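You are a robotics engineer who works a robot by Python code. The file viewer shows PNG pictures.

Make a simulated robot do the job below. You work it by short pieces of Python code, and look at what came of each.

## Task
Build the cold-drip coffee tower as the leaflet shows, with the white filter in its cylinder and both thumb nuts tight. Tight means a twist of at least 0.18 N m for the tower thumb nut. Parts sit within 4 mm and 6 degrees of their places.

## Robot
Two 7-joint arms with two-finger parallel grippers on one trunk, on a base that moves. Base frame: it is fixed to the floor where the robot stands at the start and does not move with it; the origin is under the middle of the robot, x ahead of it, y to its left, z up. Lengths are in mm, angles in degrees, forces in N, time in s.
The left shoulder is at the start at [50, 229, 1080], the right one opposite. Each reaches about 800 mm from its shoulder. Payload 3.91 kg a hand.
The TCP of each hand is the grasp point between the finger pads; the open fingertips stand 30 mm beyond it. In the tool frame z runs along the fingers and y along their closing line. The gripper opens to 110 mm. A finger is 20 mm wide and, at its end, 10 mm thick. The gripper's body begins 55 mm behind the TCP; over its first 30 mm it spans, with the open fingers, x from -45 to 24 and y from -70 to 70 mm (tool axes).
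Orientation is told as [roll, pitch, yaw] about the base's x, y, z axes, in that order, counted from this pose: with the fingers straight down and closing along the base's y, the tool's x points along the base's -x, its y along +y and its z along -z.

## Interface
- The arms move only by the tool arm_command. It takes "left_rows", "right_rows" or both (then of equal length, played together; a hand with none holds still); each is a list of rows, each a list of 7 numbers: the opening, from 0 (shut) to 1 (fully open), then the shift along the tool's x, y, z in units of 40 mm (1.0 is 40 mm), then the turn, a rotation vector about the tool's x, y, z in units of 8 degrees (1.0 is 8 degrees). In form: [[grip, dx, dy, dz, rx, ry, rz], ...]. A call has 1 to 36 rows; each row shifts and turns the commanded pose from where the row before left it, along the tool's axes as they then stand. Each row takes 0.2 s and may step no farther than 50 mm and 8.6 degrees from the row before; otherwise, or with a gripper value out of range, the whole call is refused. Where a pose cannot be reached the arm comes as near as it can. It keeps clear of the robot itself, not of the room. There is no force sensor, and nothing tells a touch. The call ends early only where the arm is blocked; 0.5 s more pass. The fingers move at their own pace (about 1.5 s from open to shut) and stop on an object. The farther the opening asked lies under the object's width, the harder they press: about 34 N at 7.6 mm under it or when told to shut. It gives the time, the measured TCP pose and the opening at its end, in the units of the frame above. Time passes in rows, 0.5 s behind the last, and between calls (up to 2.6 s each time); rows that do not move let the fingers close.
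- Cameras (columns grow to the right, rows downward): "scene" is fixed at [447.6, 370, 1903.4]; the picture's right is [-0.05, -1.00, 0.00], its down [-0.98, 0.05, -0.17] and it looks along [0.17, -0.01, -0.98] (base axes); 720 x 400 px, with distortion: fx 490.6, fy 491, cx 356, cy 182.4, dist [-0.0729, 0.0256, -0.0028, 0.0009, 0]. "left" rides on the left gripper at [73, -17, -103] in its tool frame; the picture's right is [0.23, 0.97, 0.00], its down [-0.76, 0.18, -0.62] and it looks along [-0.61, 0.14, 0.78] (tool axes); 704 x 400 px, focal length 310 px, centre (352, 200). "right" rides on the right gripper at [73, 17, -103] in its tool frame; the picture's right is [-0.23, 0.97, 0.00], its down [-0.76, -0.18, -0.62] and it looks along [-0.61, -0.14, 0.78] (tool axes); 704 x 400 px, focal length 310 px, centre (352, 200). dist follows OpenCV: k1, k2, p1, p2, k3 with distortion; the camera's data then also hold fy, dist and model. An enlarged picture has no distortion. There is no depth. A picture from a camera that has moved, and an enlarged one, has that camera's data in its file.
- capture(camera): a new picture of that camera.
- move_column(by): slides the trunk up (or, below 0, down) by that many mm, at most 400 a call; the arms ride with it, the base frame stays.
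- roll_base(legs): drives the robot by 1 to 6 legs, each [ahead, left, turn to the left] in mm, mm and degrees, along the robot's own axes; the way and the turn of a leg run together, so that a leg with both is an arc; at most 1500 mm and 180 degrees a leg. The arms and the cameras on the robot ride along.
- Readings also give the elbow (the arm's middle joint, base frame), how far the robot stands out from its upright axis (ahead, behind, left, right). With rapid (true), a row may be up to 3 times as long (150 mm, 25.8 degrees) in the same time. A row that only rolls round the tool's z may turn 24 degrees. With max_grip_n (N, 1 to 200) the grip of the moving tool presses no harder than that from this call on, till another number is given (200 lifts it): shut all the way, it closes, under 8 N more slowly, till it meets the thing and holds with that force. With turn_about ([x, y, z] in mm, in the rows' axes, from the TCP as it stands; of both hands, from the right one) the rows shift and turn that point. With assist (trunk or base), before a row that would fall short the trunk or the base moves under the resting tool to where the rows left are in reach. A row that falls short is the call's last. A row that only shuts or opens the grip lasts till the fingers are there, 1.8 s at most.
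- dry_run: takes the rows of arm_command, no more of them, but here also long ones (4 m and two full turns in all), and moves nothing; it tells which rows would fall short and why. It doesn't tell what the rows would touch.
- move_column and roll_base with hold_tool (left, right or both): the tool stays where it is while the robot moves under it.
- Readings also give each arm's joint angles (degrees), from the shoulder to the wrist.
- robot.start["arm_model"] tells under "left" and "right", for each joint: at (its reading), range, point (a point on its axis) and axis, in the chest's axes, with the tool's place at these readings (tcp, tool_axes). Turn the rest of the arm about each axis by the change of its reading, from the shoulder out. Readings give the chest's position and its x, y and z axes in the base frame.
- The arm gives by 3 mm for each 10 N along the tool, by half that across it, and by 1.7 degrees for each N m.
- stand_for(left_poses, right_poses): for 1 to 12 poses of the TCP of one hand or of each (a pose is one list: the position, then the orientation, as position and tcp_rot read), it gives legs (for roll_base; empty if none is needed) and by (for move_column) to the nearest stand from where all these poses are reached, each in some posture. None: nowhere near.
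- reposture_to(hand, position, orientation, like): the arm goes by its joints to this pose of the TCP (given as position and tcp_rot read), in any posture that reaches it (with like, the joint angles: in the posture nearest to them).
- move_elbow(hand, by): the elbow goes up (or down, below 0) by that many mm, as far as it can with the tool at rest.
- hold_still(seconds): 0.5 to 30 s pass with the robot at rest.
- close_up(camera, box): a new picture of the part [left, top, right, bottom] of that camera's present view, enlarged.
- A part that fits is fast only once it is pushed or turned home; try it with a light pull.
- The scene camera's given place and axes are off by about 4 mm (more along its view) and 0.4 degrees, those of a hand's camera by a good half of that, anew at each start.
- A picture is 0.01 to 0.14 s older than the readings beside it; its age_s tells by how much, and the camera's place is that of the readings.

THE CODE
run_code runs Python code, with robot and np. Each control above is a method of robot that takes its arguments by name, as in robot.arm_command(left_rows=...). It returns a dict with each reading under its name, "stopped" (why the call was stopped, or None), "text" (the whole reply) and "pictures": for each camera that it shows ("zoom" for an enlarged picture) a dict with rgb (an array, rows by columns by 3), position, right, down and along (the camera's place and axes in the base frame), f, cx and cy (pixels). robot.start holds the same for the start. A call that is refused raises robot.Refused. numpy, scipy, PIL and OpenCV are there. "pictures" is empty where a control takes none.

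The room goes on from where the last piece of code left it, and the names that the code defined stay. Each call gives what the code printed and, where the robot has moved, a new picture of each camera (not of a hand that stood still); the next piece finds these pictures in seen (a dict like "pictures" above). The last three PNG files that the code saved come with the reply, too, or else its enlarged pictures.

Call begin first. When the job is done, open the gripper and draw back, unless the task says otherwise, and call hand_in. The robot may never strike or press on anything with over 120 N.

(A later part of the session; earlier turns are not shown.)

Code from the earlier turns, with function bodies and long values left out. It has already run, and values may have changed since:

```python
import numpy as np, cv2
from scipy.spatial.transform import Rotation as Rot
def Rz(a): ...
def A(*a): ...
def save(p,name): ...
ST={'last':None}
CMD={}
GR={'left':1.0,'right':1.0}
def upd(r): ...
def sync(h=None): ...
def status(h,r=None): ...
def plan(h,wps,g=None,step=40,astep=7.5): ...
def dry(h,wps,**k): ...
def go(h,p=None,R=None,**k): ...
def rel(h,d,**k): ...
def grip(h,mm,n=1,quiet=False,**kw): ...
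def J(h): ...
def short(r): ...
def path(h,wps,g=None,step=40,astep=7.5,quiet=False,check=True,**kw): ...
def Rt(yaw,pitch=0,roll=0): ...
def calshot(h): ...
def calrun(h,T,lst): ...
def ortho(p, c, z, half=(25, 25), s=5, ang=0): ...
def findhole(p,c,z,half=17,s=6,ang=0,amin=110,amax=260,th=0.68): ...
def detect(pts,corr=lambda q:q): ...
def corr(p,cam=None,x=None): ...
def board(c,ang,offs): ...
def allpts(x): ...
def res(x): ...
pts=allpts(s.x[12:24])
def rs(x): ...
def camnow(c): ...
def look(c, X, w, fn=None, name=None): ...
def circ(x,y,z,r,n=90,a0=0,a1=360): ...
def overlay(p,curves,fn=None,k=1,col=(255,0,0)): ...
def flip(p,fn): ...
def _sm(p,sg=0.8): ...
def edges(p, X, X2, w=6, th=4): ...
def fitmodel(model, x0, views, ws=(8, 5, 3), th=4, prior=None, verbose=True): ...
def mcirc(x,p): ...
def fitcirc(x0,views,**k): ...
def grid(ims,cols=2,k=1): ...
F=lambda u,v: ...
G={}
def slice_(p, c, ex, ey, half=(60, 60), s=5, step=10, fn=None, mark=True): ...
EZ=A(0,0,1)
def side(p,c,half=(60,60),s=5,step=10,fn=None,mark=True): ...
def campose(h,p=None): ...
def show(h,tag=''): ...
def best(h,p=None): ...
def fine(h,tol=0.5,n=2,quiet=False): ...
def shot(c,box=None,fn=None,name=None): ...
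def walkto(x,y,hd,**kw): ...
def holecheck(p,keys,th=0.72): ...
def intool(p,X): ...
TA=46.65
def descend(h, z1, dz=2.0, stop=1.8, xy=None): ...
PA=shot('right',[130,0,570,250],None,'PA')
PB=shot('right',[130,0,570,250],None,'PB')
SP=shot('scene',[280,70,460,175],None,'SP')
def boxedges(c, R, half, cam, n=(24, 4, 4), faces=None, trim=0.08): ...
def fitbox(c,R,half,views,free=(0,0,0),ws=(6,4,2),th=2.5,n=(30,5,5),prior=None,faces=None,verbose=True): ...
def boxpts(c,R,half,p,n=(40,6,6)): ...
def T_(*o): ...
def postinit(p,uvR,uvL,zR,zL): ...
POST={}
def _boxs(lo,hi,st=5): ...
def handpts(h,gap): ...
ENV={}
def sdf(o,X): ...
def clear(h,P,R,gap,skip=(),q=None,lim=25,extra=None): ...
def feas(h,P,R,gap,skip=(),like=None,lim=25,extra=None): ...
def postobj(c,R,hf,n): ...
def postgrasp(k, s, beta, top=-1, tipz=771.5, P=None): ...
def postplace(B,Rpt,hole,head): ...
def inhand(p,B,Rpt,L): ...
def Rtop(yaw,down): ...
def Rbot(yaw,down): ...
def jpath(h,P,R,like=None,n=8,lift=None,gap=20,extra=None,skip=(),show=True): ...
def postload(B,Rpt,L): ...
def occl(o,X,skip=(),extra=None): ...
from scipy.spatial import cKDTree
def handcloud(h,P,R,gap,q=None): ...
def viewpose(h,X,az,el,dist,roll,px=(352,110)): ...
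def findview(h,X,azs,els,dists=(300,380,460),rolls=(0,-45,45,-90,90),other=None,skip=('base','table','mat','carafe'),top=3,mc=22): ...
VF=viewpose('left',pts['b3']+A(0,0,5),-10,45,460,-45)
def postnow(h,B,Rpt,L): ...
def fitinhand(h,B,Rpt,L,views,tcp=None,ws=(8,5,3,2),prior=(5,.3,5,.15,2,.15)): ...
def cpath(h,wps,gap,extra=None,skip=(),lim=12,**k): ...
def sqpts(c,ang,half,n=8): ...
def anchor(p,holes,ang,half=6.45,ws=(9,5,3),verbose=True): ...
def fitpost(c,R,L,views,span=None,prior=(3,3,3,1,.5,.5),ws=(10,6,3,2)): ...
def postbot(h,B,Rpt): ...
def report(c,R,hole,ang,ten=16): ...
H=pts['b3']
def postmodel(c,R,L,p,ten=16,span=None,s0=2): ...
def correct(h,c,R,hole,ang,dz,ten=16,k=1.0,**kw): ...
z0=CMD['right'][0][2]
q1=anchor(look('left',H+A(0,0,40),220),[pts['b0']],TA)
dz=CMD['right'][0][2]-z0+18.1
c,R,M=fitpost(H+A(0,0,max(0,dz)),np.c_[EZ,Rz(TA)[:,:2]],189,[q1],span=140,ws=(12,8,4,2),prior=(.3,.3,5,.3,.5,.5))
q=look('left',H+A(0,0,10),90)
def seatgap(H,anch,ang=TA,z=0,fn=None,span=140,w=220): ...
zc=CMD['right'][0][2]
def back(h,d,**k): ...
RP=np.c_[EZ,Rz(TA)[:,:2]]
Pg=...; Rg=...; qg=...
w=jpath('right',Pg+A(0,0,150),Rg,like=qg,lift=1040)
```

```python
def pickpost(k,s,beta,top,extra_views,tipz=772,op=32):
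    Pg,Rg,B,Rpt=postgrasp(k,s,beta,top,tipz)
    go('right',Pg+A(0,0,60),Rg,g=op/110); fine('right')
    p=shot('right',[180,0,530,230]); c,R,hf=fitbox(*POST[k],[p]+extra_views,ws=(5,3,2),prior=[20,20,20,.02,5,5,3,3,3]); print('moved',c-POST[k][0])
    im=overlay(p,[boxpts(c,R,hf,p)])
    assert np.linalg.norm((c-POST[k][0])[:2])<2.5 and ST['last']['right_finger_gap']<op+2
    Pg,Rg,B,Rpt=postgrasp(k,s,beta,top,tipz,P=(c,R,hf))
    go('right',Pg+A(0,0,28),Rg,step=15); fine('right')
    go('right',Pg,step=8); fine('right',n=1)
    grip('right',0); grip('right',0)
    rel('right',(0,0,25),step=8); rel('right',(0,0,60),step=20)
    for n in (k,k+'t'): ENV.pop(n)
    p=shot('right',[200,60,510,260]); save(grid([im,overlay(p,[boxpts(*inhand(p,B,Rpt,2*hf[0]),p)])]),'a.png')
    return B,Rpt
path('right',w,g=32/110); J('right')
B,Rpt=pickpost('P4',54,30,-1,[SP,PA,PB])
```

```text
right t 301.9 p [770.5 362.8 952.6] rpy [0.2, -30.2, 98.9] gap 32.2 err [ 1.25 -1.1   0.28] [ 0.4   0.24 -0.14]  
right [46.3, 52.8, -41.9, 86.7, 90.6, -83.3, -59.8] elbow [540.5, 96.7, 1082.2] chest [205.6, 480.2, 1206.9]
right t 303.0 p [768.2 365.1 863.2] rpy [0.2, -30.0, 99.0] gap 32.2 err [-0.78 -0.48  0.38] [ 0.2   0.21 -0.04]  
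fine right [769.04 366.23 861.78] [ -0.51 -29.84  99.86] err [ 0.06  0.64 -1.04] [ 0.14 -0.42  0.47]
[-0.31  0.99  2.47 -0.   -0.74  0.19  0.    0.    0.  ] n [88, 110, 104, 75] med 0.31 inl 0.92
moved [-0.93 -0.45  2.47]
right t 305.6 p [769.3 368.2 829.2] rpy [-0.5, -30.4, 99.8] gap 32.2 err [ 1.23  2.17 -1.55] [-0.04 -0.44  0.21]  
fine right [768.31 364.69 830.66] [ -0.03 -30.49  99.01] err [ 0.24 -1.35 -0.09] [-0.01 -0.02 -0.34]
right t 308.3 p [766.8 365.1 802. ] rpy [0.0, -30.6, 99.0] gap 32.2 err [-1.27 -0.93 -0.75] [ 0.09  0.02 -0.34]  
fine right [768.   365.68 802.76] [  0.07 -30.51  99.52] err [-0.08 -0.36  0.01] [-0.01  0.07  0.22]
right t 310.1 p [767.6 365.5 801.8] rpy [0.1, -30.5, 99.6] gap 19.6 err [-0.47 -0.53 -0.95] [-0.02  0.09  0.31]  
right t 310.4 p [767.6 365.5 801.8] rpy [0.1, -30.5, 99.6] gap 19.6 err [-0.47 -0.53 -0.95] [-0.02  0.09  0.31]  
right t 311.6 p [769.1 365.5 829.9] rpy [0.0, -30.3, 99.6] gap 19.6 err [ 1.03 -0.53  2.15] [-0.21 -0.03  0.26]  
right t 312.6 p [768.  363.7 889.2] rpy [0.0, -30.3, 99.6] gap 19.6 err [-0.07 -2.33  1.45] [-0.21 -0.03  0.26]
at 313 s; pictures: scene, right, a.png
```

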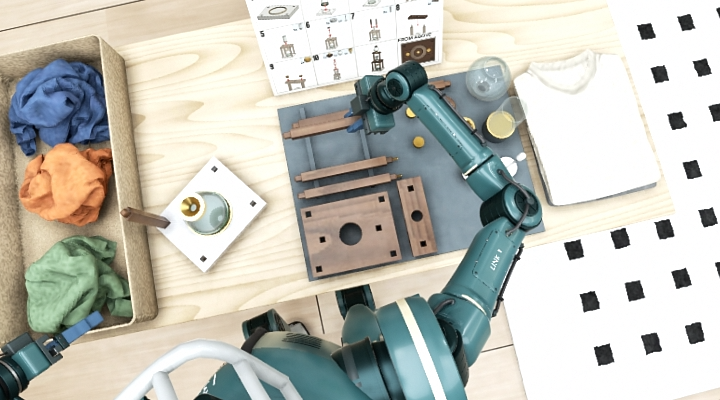

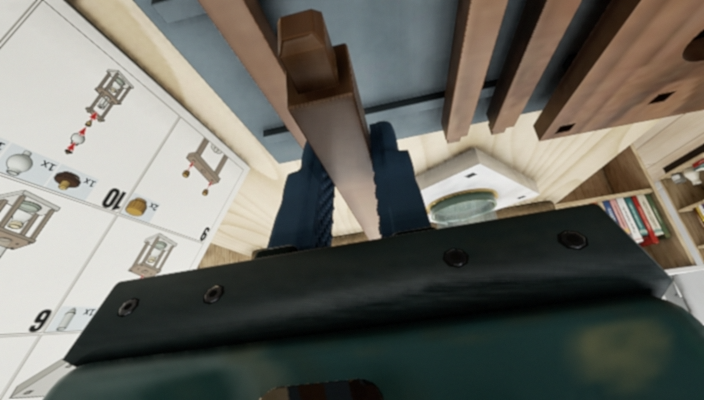

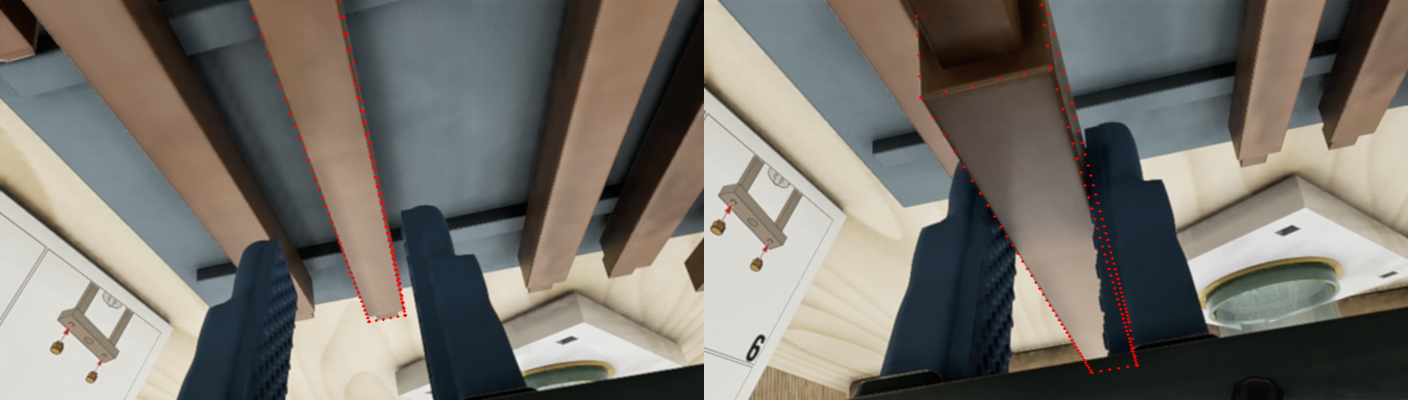

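```python
def toupright(B,Rpt,L,via,H,head,dz=32,lift=1020,like=(70,20,-95,100,10,-60,-90)):
    Ld=postload(B,Rpt,L); P=CMD['right'][0]
    if P[2]<lift-40: go('right',A(P[0]-20,P[1],lift-30))
    Pf,Rf=postplace(B,Rpt,via,head)
    w=jpath('right',Pf,Rf,like=like,extra=Ld,lift=lift,show=False)
    cpath('right',w,20,Ld,step=35,astep=7)
    cpath('right',[postplace(B,Rpt,A(H[0],H[1],max(via[2],H[2]+dz)),head),postplace(B,Rpt,H+A(0,0,dz),head)],20,Ld,step=25,skip=('base','shelfT')); fine('right'); J('right')
H=pts['b0']; toupright(B,Rpt,189,A(730,630,880),H,TA)
def rightcloud(gap=20,Ld=None):
    P,R=best('right'); X=handcloud('right',P,R,gap,ST['last']['right_joint angles']); return X
oc=rightcloud(); OUT=[]
for azs in [(5,-10),(-25,-40),(-55,-70,-85)]:
    OUT.append(findview('left',H+A(0,0,8),azs,(25,35,45,55),other=oc,skip=('base','table','mat'),top=2)); print(len(OUT[-1]))
```

```text
right t 313.7 p [749.5 364.4 990.6] rpy [0.1, -30.3, 99.6] gap 19.6 err [ 1.43 -1.63  0.6 ] [-0.22  0.06  0.31]  
goal q [  82.   35.  -97.  113.   22.  -52. -105.] 0.0
clear []
right t 318.8 p [ 718.3  617.6 1025. ] rpy [-0.4, 59.8, -133.8] gap 19.6 err [-1.14 -1.21  0.86] [-0.01  0.28 -0.1 ]  
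clear []
right t 320.8 p [681.9 689.5 962.1] rpy [0.1, 60.0, -133.4] gap 19.6 err [-2.26 -0.7  -0.08] [-0.03 -0.04 -0.14]  
fine right [684.13 688.94 961.75] [   0.11   60.04 -133.27] err [-0.03 -1.25 -0.44] [-0.01 -0.07 -0.01]
right [58.8, 20.3, -81.9, 103.2, 9.1, -58.8, -115.1] elbow [592.8, 269.9, 1046.2] chest [204.9, 479.6, 1201.6]
0
(-25, 45, 380, 45) [541. 756. 994.] [ 25. -12. -67.] [  97.   56. -107.  134.   59.  -67.    4.]
(-40, 55, 380, 45) [ 588.  770. 1019.] [ 19.  -4. -81.] [ 103.   49. -106.  118.   80.  -68.  -26.]
16
(-85, 55, 300, 0) [695. 779. 955.] [ -5. -13. -85.] [ 88.  25. -99.  63. 107. -80. -68.]
(-85, 45, 300, 0) [693. 806. 939.] [ -5. -23. -85.] [ 83.  29. -94.  57. 113. -80. -79.]
44
at 322 s; pictures: scene, right
```

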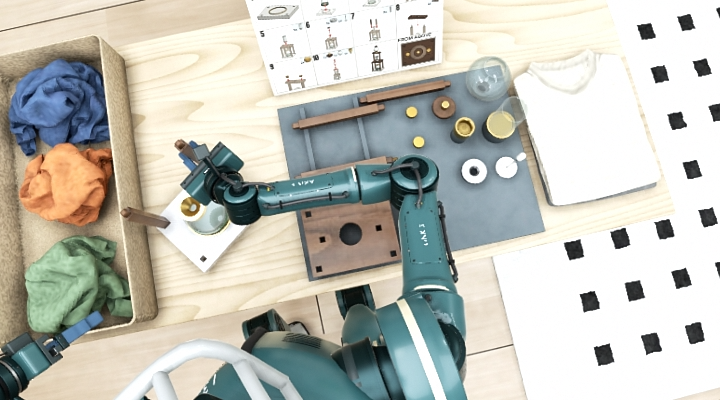

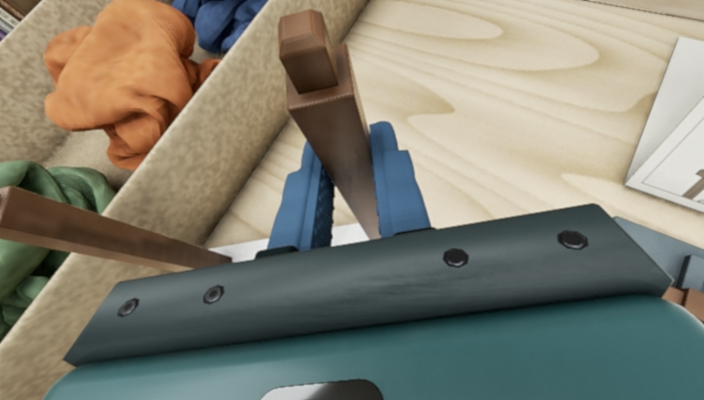

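```python
def minclear(h,P,R,q=None): c=clear(h,P,R,110,q=q,lim=200); return c[0][:2] if c else (200,'')
for O in OUT[1:]:
    for o in O:
        m=minclear('left',o[2],o[3],o[4])
        if m[0]>45: print(o[1],o[2].round(0),o[4].round(0),m)
```

```text
(-40, 55, 380, 0) [ 605.  786. 1021.] [  99.   48. -101.  102.  101.  -72.   -6.] (52.0, 'T3')
(-25, 55, 380, 45) [ 574.  741. 1019.] [ 104.   43. -106.  122.   76.  -74.   -1.] (63.7, 'carafe2')
(-25, 45, 460, -90) [ 487.  831. 1027.] [  96.   91. -109.  124.  129.  -41.   47.] (61.0, 'T3t')
(-25, 45, 460, -45) [ 500.  821. 1043.] [ 100.   81. -102.  123.  113.  -57.   30.] (60.1, 'T3')
(-25, 55, 460, -90) [ 527.  812. 1065.] [ 101.   79. -103.  120.  121.  -51.   71.] (59.9, 'T3t')
(-40, 55, 460, -90) [ 561.  852. 1065.] [  98.   69. -100.   99.  134.  -66.   45.] (50.3, 'T3t')
(-40, 55, 460, -45) [ 573.  837. 1078.] [101.  59. -97.  97. 122. -78.  17.] (55.7, 'T3t')
(-40, 55, 460, 45) [ 553.  800. 1084.] [ 110.   58. -100.  123.   89.  -76.  -33.] (72.2, 'T3t')
(-25, 55, 460, 0) [ 545.  779. 1086.] [108.  56. -99. 117. 103. -77.  17.] (57.4, 'T3t')
(-40, 55, 460, 0) [ 570.  816. 1086.] [106.  56. -98. 106. 107. -80.  -8.] (71.7, 'T3t')
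(-25, 55, 460, 45) [ 533.  760. 1084.] [ 112.   52. -101.  129.   87.  -81.   -5.] (82.4, 'T3t')
(-40, 55, 460, 90) [ 533.  799. 1074.] [ 109.   69. -105.  138.   68.  -65.  -65.] (60.3, 'T3t')
(-55, 55, 380, -45) [ 639.  826. 1013.] [ 91.  43. -97.  74. 122. -82.  -5.] (60.4, 'basket')
(-70, 55, 380, -45) [ 673.  836. 1013.] [ 90.  30. -95.  52. 122. -94. -25.] (60.4, 'basket')
(-55, 45, 460, -45) [ 586.  902. 1043.] [ 92.  58. -95.  78. 129. -85. -17.] (60.1, 'T3t')
(-55, 55, 460, -90) [ 605.  881. 1065.] [ 94.  55. -96.  74. 138. -85.  27.] (67.5, 'T3t')
(-55, 45, 460, 0) [ 576.  883. 1052.] [ 98.  63. -96.  96. 113. -77. -43.] (51.0, 'T3t')
(-55, 45, 460, -90) [ 579.  917. 1027.] [ 85.  60. -95.  71. 145. -84.  12.] (60.4, 'basket')
(-55, 55, 460, 0) [ 604.  844. 1086.] [104.  51. -97.  92. 110. -85. -32.] (67.9, 'T3t')
(-55, 55, 460, -45) [ 613.  864. 1078.] [ 98.  49. -96.  76. 125. -90.  -5.] (86.6, 'T3t')
(-70, 55, 460, 0) [ 644.  863. 1086.] [101.  42. -96.  76. 111. -91. -55.] (70.9, 'T3t')
(-55, 35, 460, 0) [ 552.  918. 1011.] [ 90.  72. -96.  95. 120. -68. -58.] (67.0, 'T3')
(-55, 55, 460, 45) [ 584.  833. 1084.] [107.  59. -99. 112.  94. -74. -60.] (53.1, 'T3t')
(-70, 55, 460, -45) [ 657.  880. 1078.] [  96.   34.  -95.   50.  123. -103.  -27.] (94.3, 'T3t')
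(-70, 45, 460, 0) [ 627.  908. 1052.] [ 95.  50. -93.  73. 116. -86. -66.] (59.4, 'T3t')
(-70, 45, 460, -45) [ 641.  923. 1043.] [  90.   38.  -92.   44.  126. -103.  -40.] (78.9, 'T3t')
(-55, 45, 460, 45) [ 556.  872. 1050.] [101.  73. -99. 115.  96. -62. -71.] (62.7, 'T3t')
(-70, 55, 460, -90) [ 654.  898. 1065.] [  90.   34.  -92.   38.  134. -107.    7.] (103.2, 'basket')
(-85, 55, 460, 0) [ 687.  870. 1086.] [100.  31. -96.  55. 111. -97. -78.] (89.1, 'T3t')
(-70, 35, 460, 0) [ 613.  947. 1011.] [ 86.  54. -90.  66. 123. -84. -80.] (77.2, 'T3')
(-70, 55, 460, 45) [ 622.  857. 1084.] [103.  55. -96.  98. 101. -74. -85.] (57.8, 'T3t')
(-55, 35, 460, 45) [ 533.  906. 1008.] [  94.   83. -102.  114.  105.  -49.  -88.] (51.9, 'basket')
(-85, 45, 460, 0) [ 683.  918. 1052.] [ 93.  32. -93.  42. 116. -98. -92.] (92.0, 'T3t')
(-55, 55, 460, 90) [ 564.  838. 1074.] [ 105.   73. -102.  125.   82.  -56.  -98.] (53.8, 'T3t')
(-70, 45, 460, 45) [ 605.  902. 1050.] [ 95.  64. -94.  96. 108. -67. -99.] (72.3, 'T3')
(-85, 55, 460, 45) [ 664.  871. 1084.] [  99.   47.  -93.   81.  106.  -78. -109.] (88.8, 'T3t')
(-55, 45, 460, 90) [ 537.  875. 1037.] [  98.   86. -104.  125.   88.  -41. -114.] (55.4, 'T3t')
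(-70, 35, 460, 45) [ 591.  941. 1008.] [  84.   69.  -90.   89.  119.  -62. -116.] (51.9, 'basket')
(-85, 45, 460, 45) [ 660.  919. 1050.] [  91.   51.  -88.   72.  113.  -77. -123.] (98.4, 'basket')
(-85, 35, 460, 45) [ 657.  960. 1008.] [  82.   50.  -83.   57.  122.  -80. -138.] (51.9, 'basket')
(-70, 45, 460, 90) [ 588.  910. 1037.] [  86.   76.  -91.  103.  114.  -48. -151.] (72.6, 'T3t')
at 322 s; pictures: none, as the robot has not moved
```

```python
def lmove(V,zs=1100):
    # the left hand goes by way of a safe height
    P0,R0_=CMD['left']; w=[]
    if np.linalg.norm(P0-V[0])<1: return
    w=[(A(P0[0],P0[1],max(P0[2],zs)),R0_),(A(V[0][0],V[0][1],max(V[0][2],zs)),V[1]),V]
    T=cKDTree(rightcloud()); m=1e9; p0,r0=P0,R0_
    for p1,r1 in w:
        rv=Rot.from_matrix(r0.T@r1).as_rotvec()
        for t in np.linspace(0,1,8): m=min(m,T.query(handcloud('left',p0+(p1-p0)*t,r0@Rot.from_rotvec(rv*t).as_matrix(),110))[0].min())
        p0,r0=p1,r1
    print('to right arm',round(m)); assert m>25
    cpath('left',w,110,lim=18,quiet=True); upd(robot.hold_still(seconds=.5))
def meas2(H,Vs,anch,dz,ang=TA,L=189,span=120,zs=1100,w=220):
    qs=[]
    for V in Vs:
        lmove(V,zs); qs.append(anchor(look('left',H+A(0,0,40),w),anch,ang))
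    c,R,M=fitpost(H+A(0,0,dz),np.c_[EZ,Rz(ang)[:,:2]],L,qs,span=span,ws=(14,9,5,2),prior=(3,3,3,.3,.5,.5)); report(c,R,H,ang)
    save(grid([overlay(k,[m,sqpts(H,ang,6.45)[0]]) for k,m in zip(qs,M)]),'a.png'); return c,R
V1=viewpose('left',H+A(0,0,8),-25,45,460,-45); V2=viewpose('left',H+A(0,0,8),-70,45,460,0)
c,R=meas2(H,[V1,V2],[H],32)
```

```text
to right arm 106
clear []
[ 0.98 -0.54 -1.12] n [32] med 0.2 inl 1.0
to right arm 106
clear []
[ 1.2  -2.52 -0.61] n [32] med 0.22 inl 1.0
[ 0.42  1.37 -0.36 -0.11  0.26 -0.5 ] n [88, 79] med 0.03 inl 0.96
tip-hole [ 0.46  1.52 15.64] lean [-0.15 -0.54] yaw -0.11
at 329 s; pictures: scene, left, a.png
```

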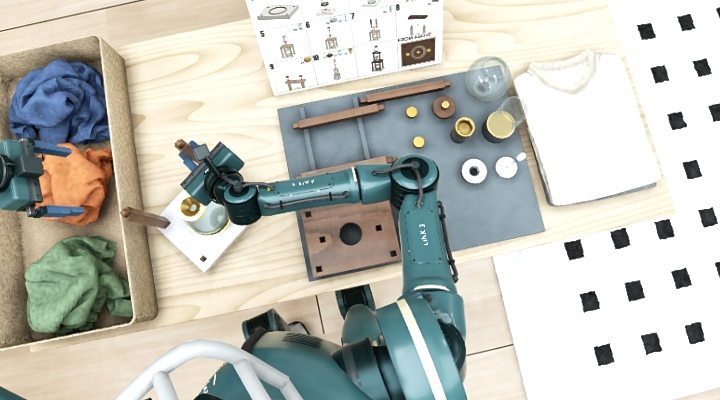

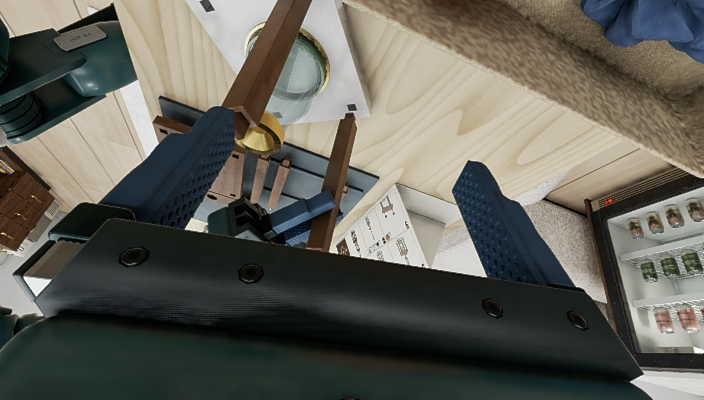

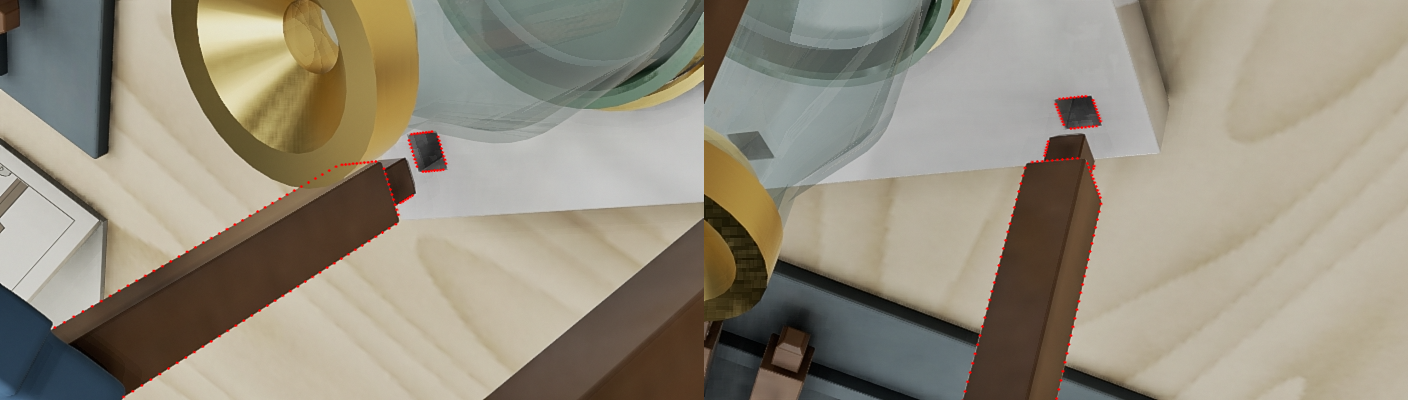

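```python
def insert(H,c,R,Vs,anch,ang=TA,L=189,ten=16,zs=1100,span=120):
    correct('right',c,R,H,ang,4,ten=ten,step=5); upd(robot.hold_still(seconds=.5))
    c,R=meas2(H,Vs,anch,4+ten,ang,L,zs=zs,span=span); e=c-R[:,0]*ten-H
    assert np.abs(e[:2]).max()<2.0 and 1<e[2]<7
    rel('right',(-.85*e[0],-.85*e[1],2-e[2]),quiet=True); z0=CMD['right'][0][2]
    lag=descend('right',z0-ten-2-2.5,dz=2.5,stop=2.6); print('depth commanded',z0-2-CMD['right'][0][2],'lag',lag)
    return z0-2-CMD['right'][0][2]-lag
d=insert(H,c,R,[V2,V1],[H])
q=look('left',H+A(0,0,10),90); side(q,H+A(0,0,10),(40,25),8,fn='b.png');
```

```text
right t 330.0 p [683.7 689.5 951. ] rpy [0.7, 59.6, -132.4] gap 19.5 err [-0.45 -0.68  0.32] [ 0.01 -0.14  0.23]  
[ 0.38 -0.59  1.69] n [26] med 0.25 inl 0.85
to right arm 108
clear []
[-0.14  0.26 -0.29] n [23] med 0.24 inl 0.91
[-0.08 -0.15 -0.68  0.17 -0.12 -0.05] n [85, 85] med 0.24 inl 0.96
tip-hole [-0.05 -0.17  3.32] lean [-0.12  0.04] yaw 0.17
z 946.9 err [ 0.1  -0.28 -0.66] fk [-0.33 -1.85 -0.45] [ 0.07 -0.13  0.33] 19.5 
z 944.4 err [ 0.3  -0.32 -0.67] fk [-0.2  -1.56 -0.22] [ 0.06 -0.12  0.35] 19.5 
z 941.9 err [ 0.39 -1.02  0.05] fk [-0.23 -1.56  0.24] [ 0.06 -0.1   0.36] 19.5 
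z 939.4 err [ 0.82 -1.1   0.12] fk [ 0.54 -2.06  0.19] [-0.02 -0.12  0.36] 19.5 
z 936.9 err [ 0.67 -1.11  0.17] fk [ 0.02 -1.68 -0.24] [ 0.08 -0.12  0.33] 19.5 
z 934.4 err [ 0.32 -1.87 -0.  ] fk [-0.3  -2.26 -0.31] [ 0.08 -0.15  0.27] 19.5 
z 931.9 err [ 0.62 -1.43 -0.22] fk [-0.26 -2.11 -0.1 ] [ 0.06 -0.07  0.36] 19.5 
z 929.4 err [ 0.33 -1.16  1.64] fk [-0.3  -2.09  1.09] [ 0.07 -0.13  0.38] 19.5 
z 928.9 err [ 0.19 -1.15  2.1 ] fk [-0.21 -2.14  1.86] [ 0.06 -0.18  0.38] 19.5 
depth commanded 18.5 lag 2.098053911584884
at 340 s; pictures: scene, right, left, a.png, b.png
```

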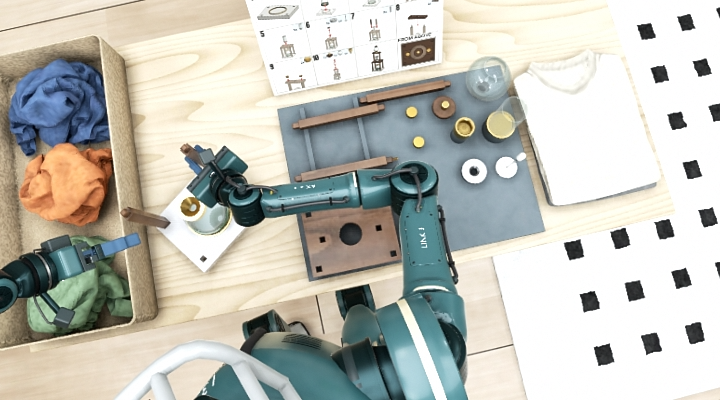

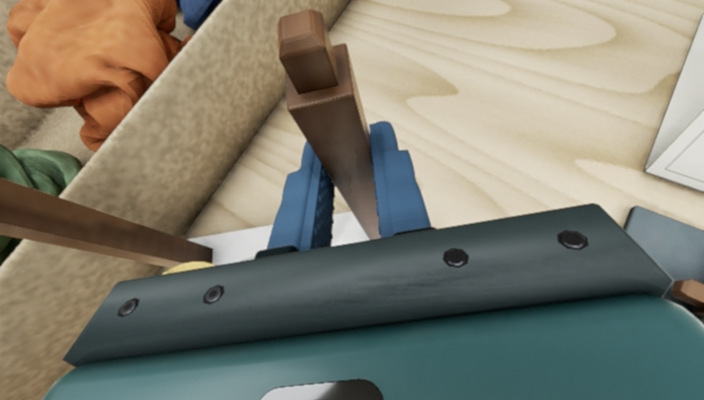

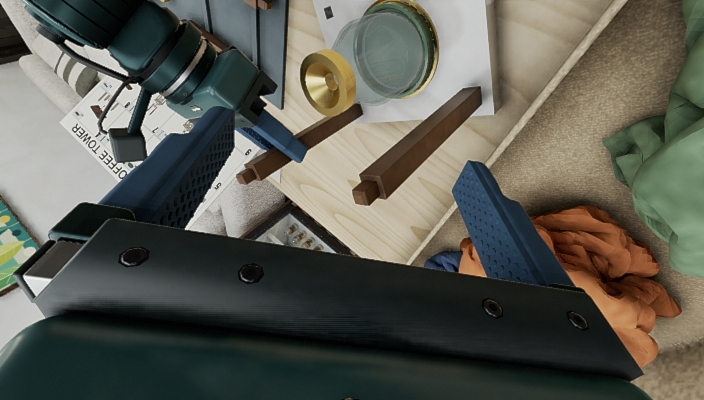

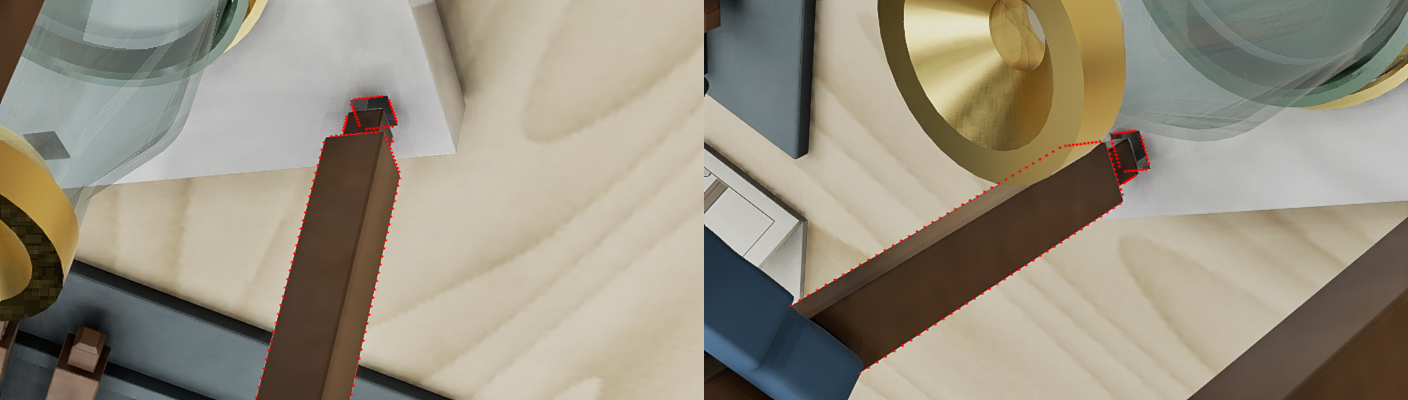

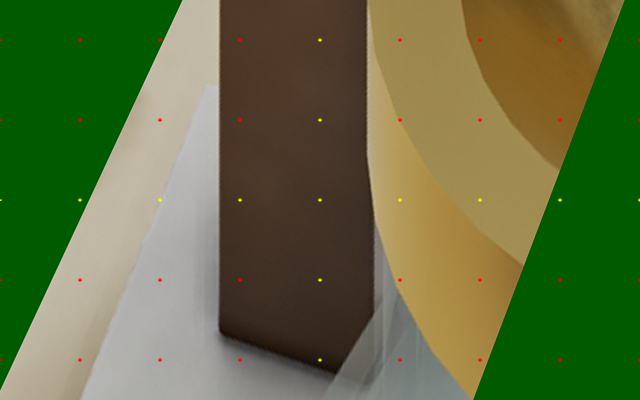

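```python
def release(name,H,L=190,op=50,d=60,up=80):
    rel('right',(0,0,1),quiet=True); grip('right',op); back('right',d,step=15); postobj(H+A(0,0,L/2),RP,A(L/2,10,10),name); rel('right',(0,0,up))
release('T0',H)
r=upd(robot.move_elbow(hand='right',by=80)); J('right')
Pg,Rg,B,Rpt=postgrasp('P5',72,30,-1); qg=feas('right',Pg,Rg,32,skip=['P5'],like=[80,60,-90,90,90,-70,-50],lim=15)
P_,R_=postplace(B,Rpt,pts['b2'],TA); feas('right',P_,R_,20,lim=40)
dry('right',[(P_+A(0,0,130),R_),(P_,R_)])
w=jpath('right',Pg+A(0,0,150),Rg,like=qg,lift=1040)
```

```text
right t 341.1 p [684.2 687.4 929.3] rpy [0.0, 59.4, -132.9] gap 50.3 err [ 0.01 -2.92 -0.56] [0.1  0.26 0.34]  
right t 342.5 p [648.9 651.9 959.1] rpy [-0.1, 59.4, -133.0] gap 50.3 err [ 0.23 -0.85 -1.21] [0.14 0.3  0.32]  
right t 343.4 p [ 646.7  651.8 1040.5] rpy [0.0, 59.4, -132.9] gap 50.3 err [-1.97 -0.95  0.19] [0.1  0.26 0.34]  
right [81.4, 26.3, -94.9, 119.8, 20.9, -66.4, -100.2] elbow [627.5, 249.0, 1160.4] chest [205.1, 481.5, 1203.4]
right [813.37 373.82 802.32] q [ 59.  42. -79.  55. 109. -61. -83.] e 0.0 [(2.8, 'mat', 'finger'), (7.5, 'table', 'finger'), (10.8, 'railR', 'finger')]
right [476.43 714.88 912.73] q [  60.   -0. -110.  112.   -5.  -88.  -86.] e 0.0 []
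every row is in reach
goal q [ 72.  52. -77.  73. 108. -73. -68.] 0.0
[ 692.  621. 1040.] [ -11.   49. -155.] []
[ 726.  584. 1040.] [ -16.   37. -172.] []
[ 752.  544. 1040.] [-18.  25. 173.] []
[ 770.  505. 1040.] [-18.  13. 160.] []
[ 782.  469. 1040.] [-17.   2. 146.] []
[ 792.  436. 1040.] [-13. -10. 132.] []
[ 802.  404. 1040.] [ -8. -20. 117.] []
[813. 374. 952.] [ -0. -30. 100.] []
at 344 s; pictures: scene, right
```

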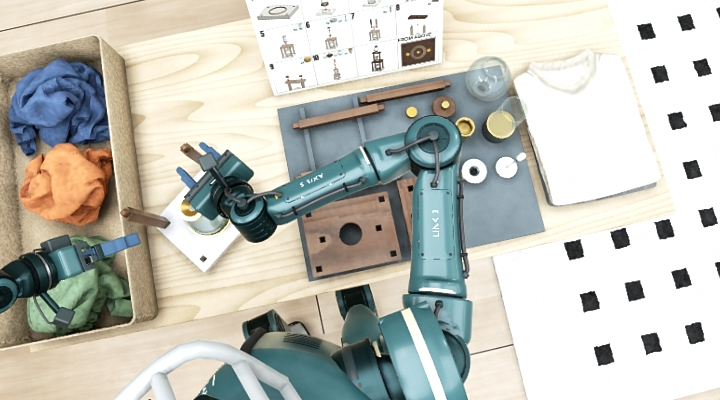

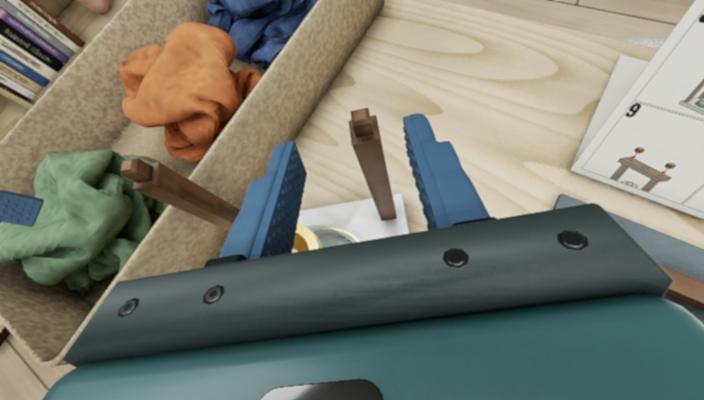

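```python
lmove(VF)
cpath('right',w,50,g=32/110); J('right')
B,Rpt=pickpost('P5',72,30,-1,[SP,PA,PB])
H=pts['b2']; Ld=postload(B,Rpt,189)
go('right',CMD['right'][0]+A(-20,0,100))
Pf,Rf=postplace(B,Rpt,A(680,585,880),TA+15)
w=jpath('right',Pf,Rf,like=[70,20,-95,100,10,-60,-90],extra=Ld,lift=1000)
```

```text
to right arm 102
clear []
clear []
right t 352.2 p [816.1 372.3 951.1] rpy [0.3, -29.8, 100.0] gap 32.0 err [ 2.73 -1.52 -1.22] [-0.01  0.26  0.17]  
right [66.3, 50.7, -67.7, 71.8, 102.4, -76.5, -67.7] elbow [577.8, 119.9, 1128.8] chest [206.4, 480.9, 1206.6]
right t 353.2 p [814.4 371.1 862.9] rpy [0.3, -29.8, 100.2] gap 32.0 err [ 0.98 -2.44  0.08] [-0.01  0.26  0.37]  
fine right [813.38 373.11 863.12] [ -0.16 -29.7   99.86] err [-0.03 -0.42  0.3 ] [-0.04 -0.15 -0.2 ]
[-0.04  0.35  0.94 -0.    0.67 -0.35  0.    0.    0.  ] n [80, 110, 110, 110] med 0.42 inl 0.89
moved [-0.34 -0.1   0.94]
right t 355.9 p [811.  374.8 831.8] rpy [0.0, -29.3, 99.5] gap 32.0 err [-1.73  0.51  0.92] [ 0.2   0.04 -0.13]  
fine right [813.9  375.23 831.48] [  0.04 -29.21  99.51] err [1.17 0.94 0.59] [ 0.11  0.06 -0.11]
right t 358.5 p [812.8 374.7 804.1] rpy [-0.3, -28.7, 99.7] gap 32.0 err [0.07 0.41 1.22] [-0.34 -0.32 -0.08]  
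fine right [813.28 374.91 804.16] [  0.05 -29.23  99.47] err [0.55 0.62 1.28] [ 0.13  0.07 -0.14]
right t 360.3 p [812.8 373.9 802.8] rpy [0.0, -29.2, 99.9] gap 19.2 err [ 0.07 -0.39 -0.08] [0.11 0.02 0.27]  
right t 360.6 p [812.9 373.9 802.8] rpy [-0.1, -29.2, 99.9] gap 19.2 err [ 0.17 -0.39 -0.08] [ 0.12 -0.06  0.22]  
right t 361.8 p [813.  374.  828.4] rpy [-0.1, -29.2, 99.9] gap 19.2 err [ 0.27 -0.29  0.52] [ 0.12 -0.06  0.22]  
right t 362.7 p [812.4 374.9 888.8] rpy [-0.1, -29.2, 99.9] gap 19.2 err [-0.33  0.61  0.92] [ 0.12 -0.06  0.22]  
right t 363.9 p [793.  376.2 986.5] rpy [-0.1, -29.2, 99.8] gap 0.1 err [ 0.27  1.91 -1.38] [ 0.12 -0.06  0.12]  
goal q [  86.   48. -106.  123.   19.  -34. -109.] 0.0
[ 800.  390. 1000.] [-12. -20. 115.] []
[ 805.  408. 1000.] [-21.  -8. 129.] []
[ 806.  430. 1000.] [-27.   4. 142.] []
[ 800.  457. 1000.] [-30.  18. 156.] []
[ 784.  487. 1000.] [-30.  31. 170.] []
[ 758.  518. 1000.] [ -27.   43. -172.] []
[ 721.  548. 1000.] [ -17.   53. -149.] []
[ 673.  572. 1006.] [   0.   60. -118.] []
at 364 s; pictures: scene, right, left, a.png
```

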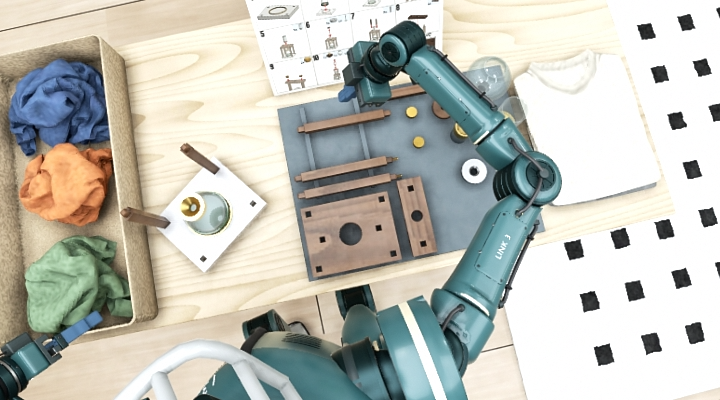

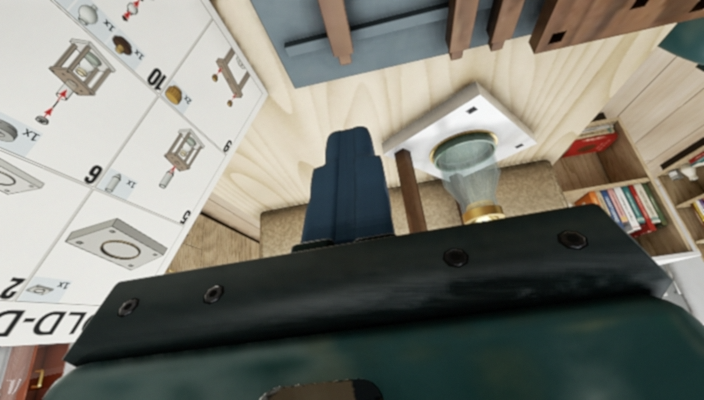

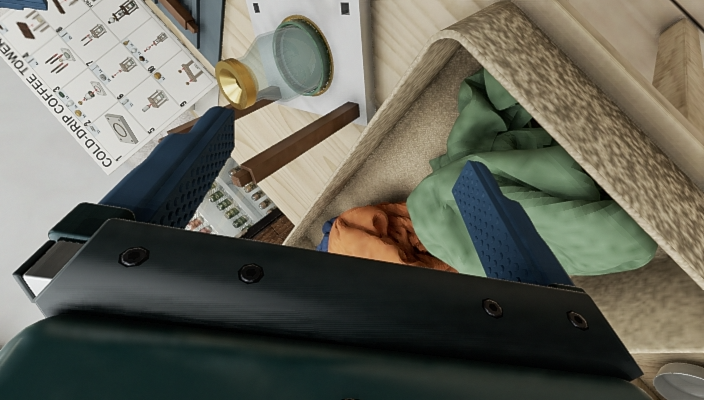

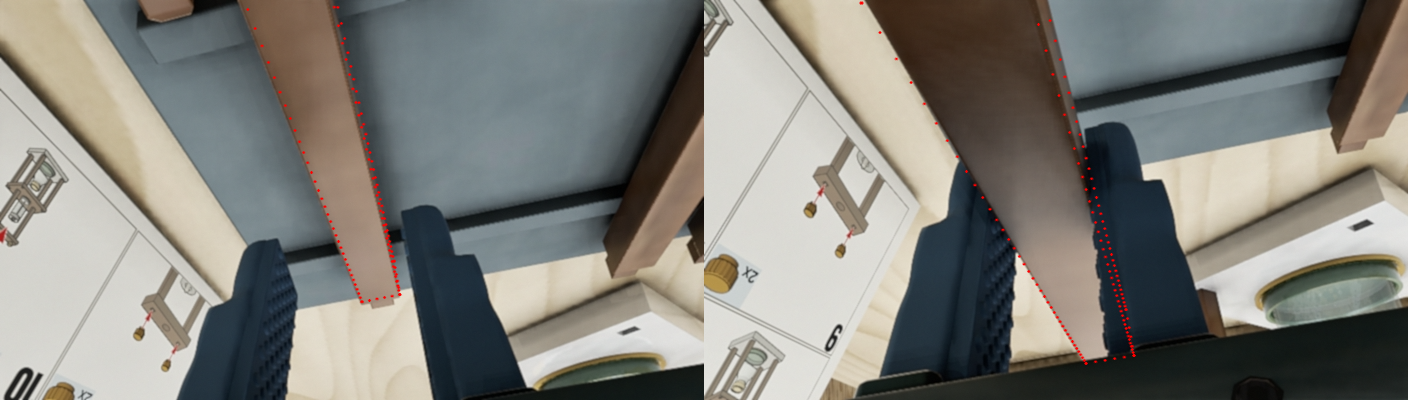

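```python
go('right',(780,350,970),Rt(20,5),g=1); upd(robot.hold_still(seconds=.5))
PB2=shot('right',[130,0,570,250],None,'PB2')
go('right',(790,270,960),Rt(95,-10)); upd(robot.hold_still(seconds=.5))
PC2=shot('right',[180,0,530,200],None,'PC2'); J('right')
go('right',(620,60,1050),Rt(30)); 
SPn=shot('scene',[280,70,460,175],None,'SPn')
save(grid([PB2['rgb'],PC2['rgb'],overlay(SPn,[boxpts(*POST[k],SPn) for k in ('P5','P6','U1','U2')]+[circ(*G[k]) for k in('nut1','nut2','lid_c')])]),'a.png')
```

```text
right t 366.7 p [780.1 349.9 969.2] rpy [-0.1, 5.1, 20.3] gap 109.9 err [ 0.1 -0.1 -0.8] [-0.13  0.06  0.31]  
right t 369.9 p [790.1 270.4 959.5] rpy [-0.1, -10.5, 95.1] gap 109.9 err [ 0.1  0.4 -0.5] [ 0.51 -0.05  0.08]  
right [71.9, 63.4, -75.5, 84.9, 90.8, -81.9, -57.5] elbow [546.0, 64.8, 1160.9] chest [205.8, 480.4, 1206.5]
right t 372.6 p [ 623.1   58.4 1046.7] rpy [0.4, -0.2, 30.4] gap 109.9 err [ 3.1 -1.6 -3.3] [0.45 0.03 0.4 ]
at 373 s; pictures: scene, right, a.png
```

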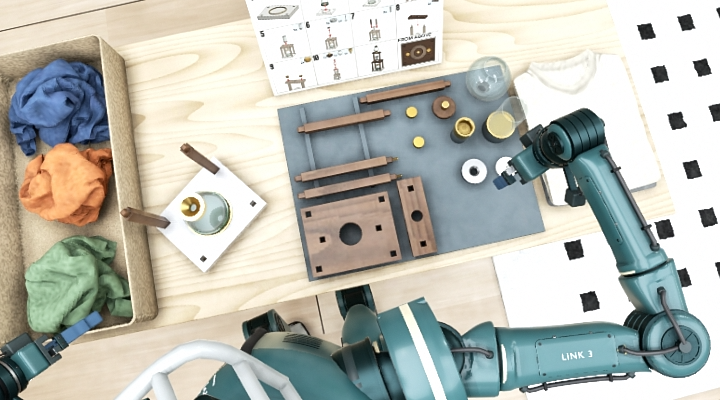

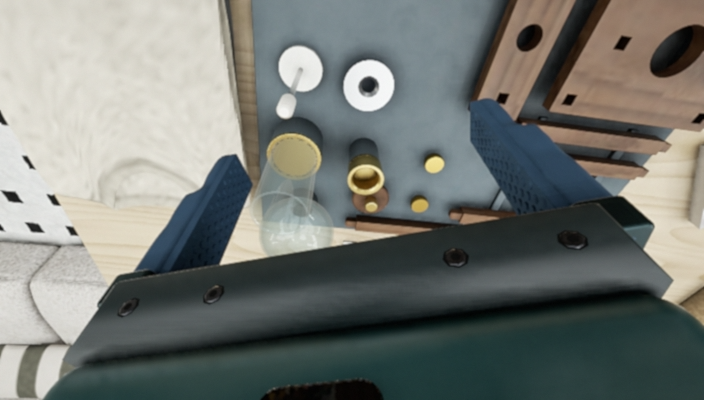

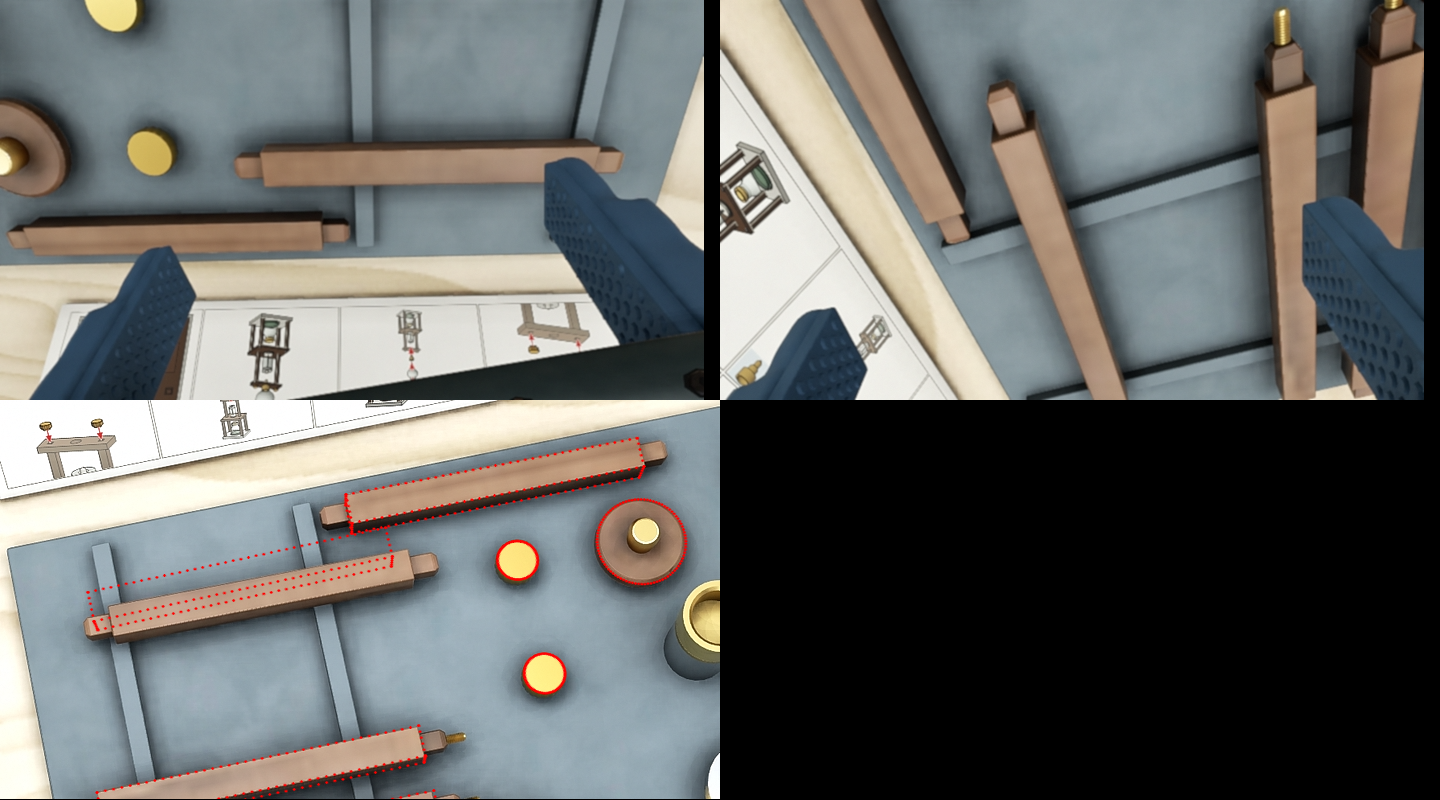

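```python
lib21=r'''
def ease(rows,k=(0.25,0.6)):
    # split the first and the last row so that a move starts and ends softly
    def part(r,f): return [r[0]]+[x*f for x in r[1:]]
    def big(r): return np.linalg.norm(r[1:4])*40>12 or np.linalg.norm(r[4:])*8>4
    if big(rows[0]): rows=[part(rows[0],.35),part(rows[0],.65)]+rows[1:]
    if big(rows[-1]): rows=rows[:-1]+[part(rows[-1],.65),part(rows[-1],.35)]
    return rows
def path(h,wps,g=None,step=30,astep=6,quiet=False,check=True,**kw):
    rows,p,R=plan(h,wps,g,step,astep); rows=ease(rows)
    if check and 'assist' not in kw:
        dr=rows if len(rows)<=36 else plan(h,wps,g,120,20)[0]
        if len(dr)<=36:
            d=robot.dry_run(**{h+'_rows':dr})
            if 'every row is in reach' not in d['text']:
                print('DRY:',d['text']); raise RuntimeError('not in reach')
    g0=ST['last'][h+'_finger_gap']; held=(g is None and GR[h]==0 and g0>3)
    if g is not None: GR[h]=g
    for i in range(0,len(rows),36):
        r=upd(robot.arm_command(**{h+'_rows':rows[i:i+36]},**kw))
        if r['stopped'] or short(r):
            print('STOPPED',r['stopped'],short(r)); status(h); sync(h); raise RuntimeError('stopped')
    CMD[h]=(p,R)
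    if not quiet: status(h)
    if held and r[h+'_finger_gap']<g0-2.5: raise RuntimeError('grip changed: %s -> %s'%(g0,r[h+'_finger_gap']))
    return r
'''
exec(lib21)
ini=postinit(SPn,(410,160),(112,215),796.5,796.5)
c,R,hf=fitbox(ini[0],ini[1],A(94.6,9.6,9.6),[SPn,PB2,PC2],ws=(8,5,3,2),prior=[20,20,20,.02,5,5,3,3,3]); POST['P5']=(c,R,hf); postobj(c,R,hf,'P5'); print(c,np.degrees(np.arctan2(R[1,0],R[0,0])),np.degrees(np.arcsin(R[2,0])))
for s in (25,30,35):
    Pg,Rg,B,Rpt=postgrasp('P5',s,30,-1); qg=feas('right',Pg,Rg,32,skip=['P5'],like=[80,60,-90,90,90,-70,-50],lim=15)
overlay(PC2,[boxpts(c,R,hf,PC2)],'a.png');
```

```text
[ 0.3   3.69 -0.02 -0.   -0.08  0.4   0.    0.    0.  ] n [110, 104, 105] med 0.28 inl 0.99
[794.9  392.37 786.48] 98.59632183124745 0.08019559813190401
right [806.68 314.45 802.29] q [ 57.  49. -79.  57. 112. -62. -88.] e 0.0 [(2.8, 'mat', 'finger'), (7.5, 'table', 'finger'), (9.7, 'P6', 'finger'), (13.2, 'P6t', 'finger'), (13.9, 'railR', 'finger')]
right [805.93 319.4  802.29] q [ 57.  49. -79.  58. 112. -61. -87.] e 0.0 [(2.8, 'mat', 'finger'), (7.5, 'table', 'finger'), (9.5, 'railR', 'finger'), (9.7, 'P6', 'finger'), (13.2, 'P6t', 'finger')]
right [805.18 324.34 802.29] q [ 57.  49. -79.  58. 112. -61. -86.] e 0.0 [(2.8, 'mat', 'finger'), (5.9, 'railR', 'finger'), (7.5, 'table', 'finger'), (9.7, 'P6', 'finger'), (13.2, 'P6t', 'finger')]
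at 373 s; pictures: a.png
```

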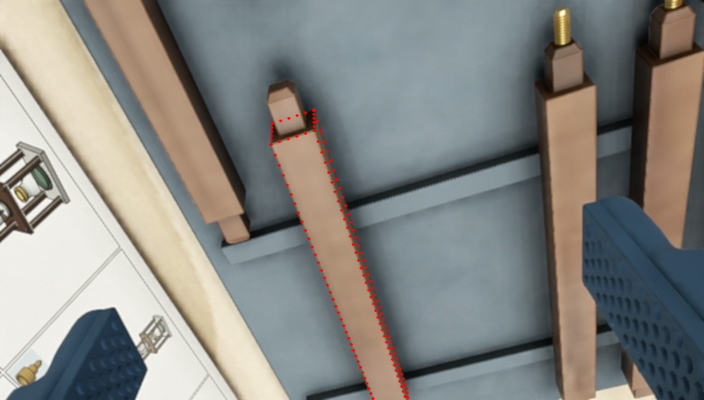

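```python
Pg,Rg,B,Rpt=postgrasp('P5',30,30,-1)
cpath('right',[(A(740,250,1020),Rt(70,-15)),(Pg+A(0,0,120),Rg)],110,g=32/110)
B,Rpt=pickpost('P5',30,30,-1,[SPn,PB2,PC2],tipz=771)
upd(robot.hold_still(seconds=2)); status('right')
H=pts['b2']; Ld=postload(B,Rpt,189)
go('right',CMD['right'][0]+A(-20,0,110),step=20)
Pf,Rf=postplace(B,Rpt,A(680,585,870),TA+15)
w=jpath('right',Pf,Rf,like=[70,20,-95,100,10,-60,-90],extra=Ld,lift=1020)
```

```text
clear []
right t 376.3 p [805.7 319.2 920.4] rpy [-0.2, -30.3, 98.8] gap 31.7 err [-0.23 -0.2  -1.89] [ 0.24 -0.14  0.1 ]  
right t 377.6 p [804.9 320.7 861. ] rpy [-0.2, -30.2, 98.9] gap 31.7 err [-0.99  1.02 -0.79] [ 0.14 -0.15  0.2 ]  
fine right [806.29 319.27 861.29] [  0.41 -30.21  98.51] err [ 0.41 -0.41 -0.5 ] [0.08 0.37 0.12]
[ 0.06 -0.1  -0.39  0.   -0.09  0.01  0.    0.    0.  ] n [110, 110, 104, 105] med 0.29 inl 0.96
moved [ 0.09  0.07 -0.39]
right t 380.4 p [807.1 318.2 829.7] rpy [0.4, -30.3, 98.5] gap 31.7 err [ 1.07 -1.24 -0.08] [0.07 0.36 0.1 ]  
fine right [805.71 319.55 830.78] [ -0.19 -30.12  98.34] err [-0.33  0.11  1.  ] [-0.03 -0.17 -0.36]
right t 383.0 p [806.5 320.6 803.6] rpy [-0.2, -30.2, 98.3] gap 31.7 err [0.47 1.16 1.82] [ 0.05 -0.17 -0.4 ]  
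fine right [806.44 319.75 801.87] [  0.44 -30.3   98.5 ] err [0.41 0.31 0.09] [0.06 0.39 0.12]
right t 384.8 p [806.4 319.9 802.1] rpy [-0.1, -30.3, 98.8] gap 19.1 err [0.37 0.46 0.32] [ 0.14 -0.07  0.15]  
right t 385.1 p [806.4 319.9 802.1] rpy [-0.1, -30.3, 98.8] gap 19.1 err [0.37 0.46 0.32] [ 0.14 -0.07  0.15]  
right t 386.4 p [806.4 318.  826.5] rpy [-0.1, -30.2, 98.8] gap 19.1 err [ 0.37 -1.44 -0.28] [ 0.04 -0.08  0.15]  
right t 387.7 p [804.5 319.1 886.1] rpy [-0.1, -30.2, 98.8] gap 19.0 err [-1.53 -0.34 -0.68] [ 0.04 -0.08  0.15]  
right t 389.7 p [804.6 319.4 885.7] rpy [-0.1, -30.2, 98.8] gap 19.0 err [-1.43 -0.04 -1.08] [ 0.04 -0.08  0.15]  
right t 391.9 p [785.3 318.  995. ] rpy [0.3, -30.1, 98.6] gap 19.0 err [-0.73 -1.44 -1.78] [-0.11  0.25  0.15]  
goal q [  91.   49. -105.  125.   28.  -35. -114.] 0.0
[ 791.  340. 1020.] [-11. -21. 114.] []
[ 797.  365. 1020.] [-20. -10. 129.] []
[ 798.  395. 1020.] [-26.   2. 142.] []
[ 794.  429. 1020.] [-29.  15. 156.] []
[ 780.  466. 1020.] [-30.  28. 171.] []
[ 756.  505. 1020.] [ -27.   41. -172.] []
[ 720.  541. 1027.] [ -18.   52. -149.] []
[ 672.  571. 1038.] [   0.   60. -118.] []
at 392 s; pictures: scene, right, a.png
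```

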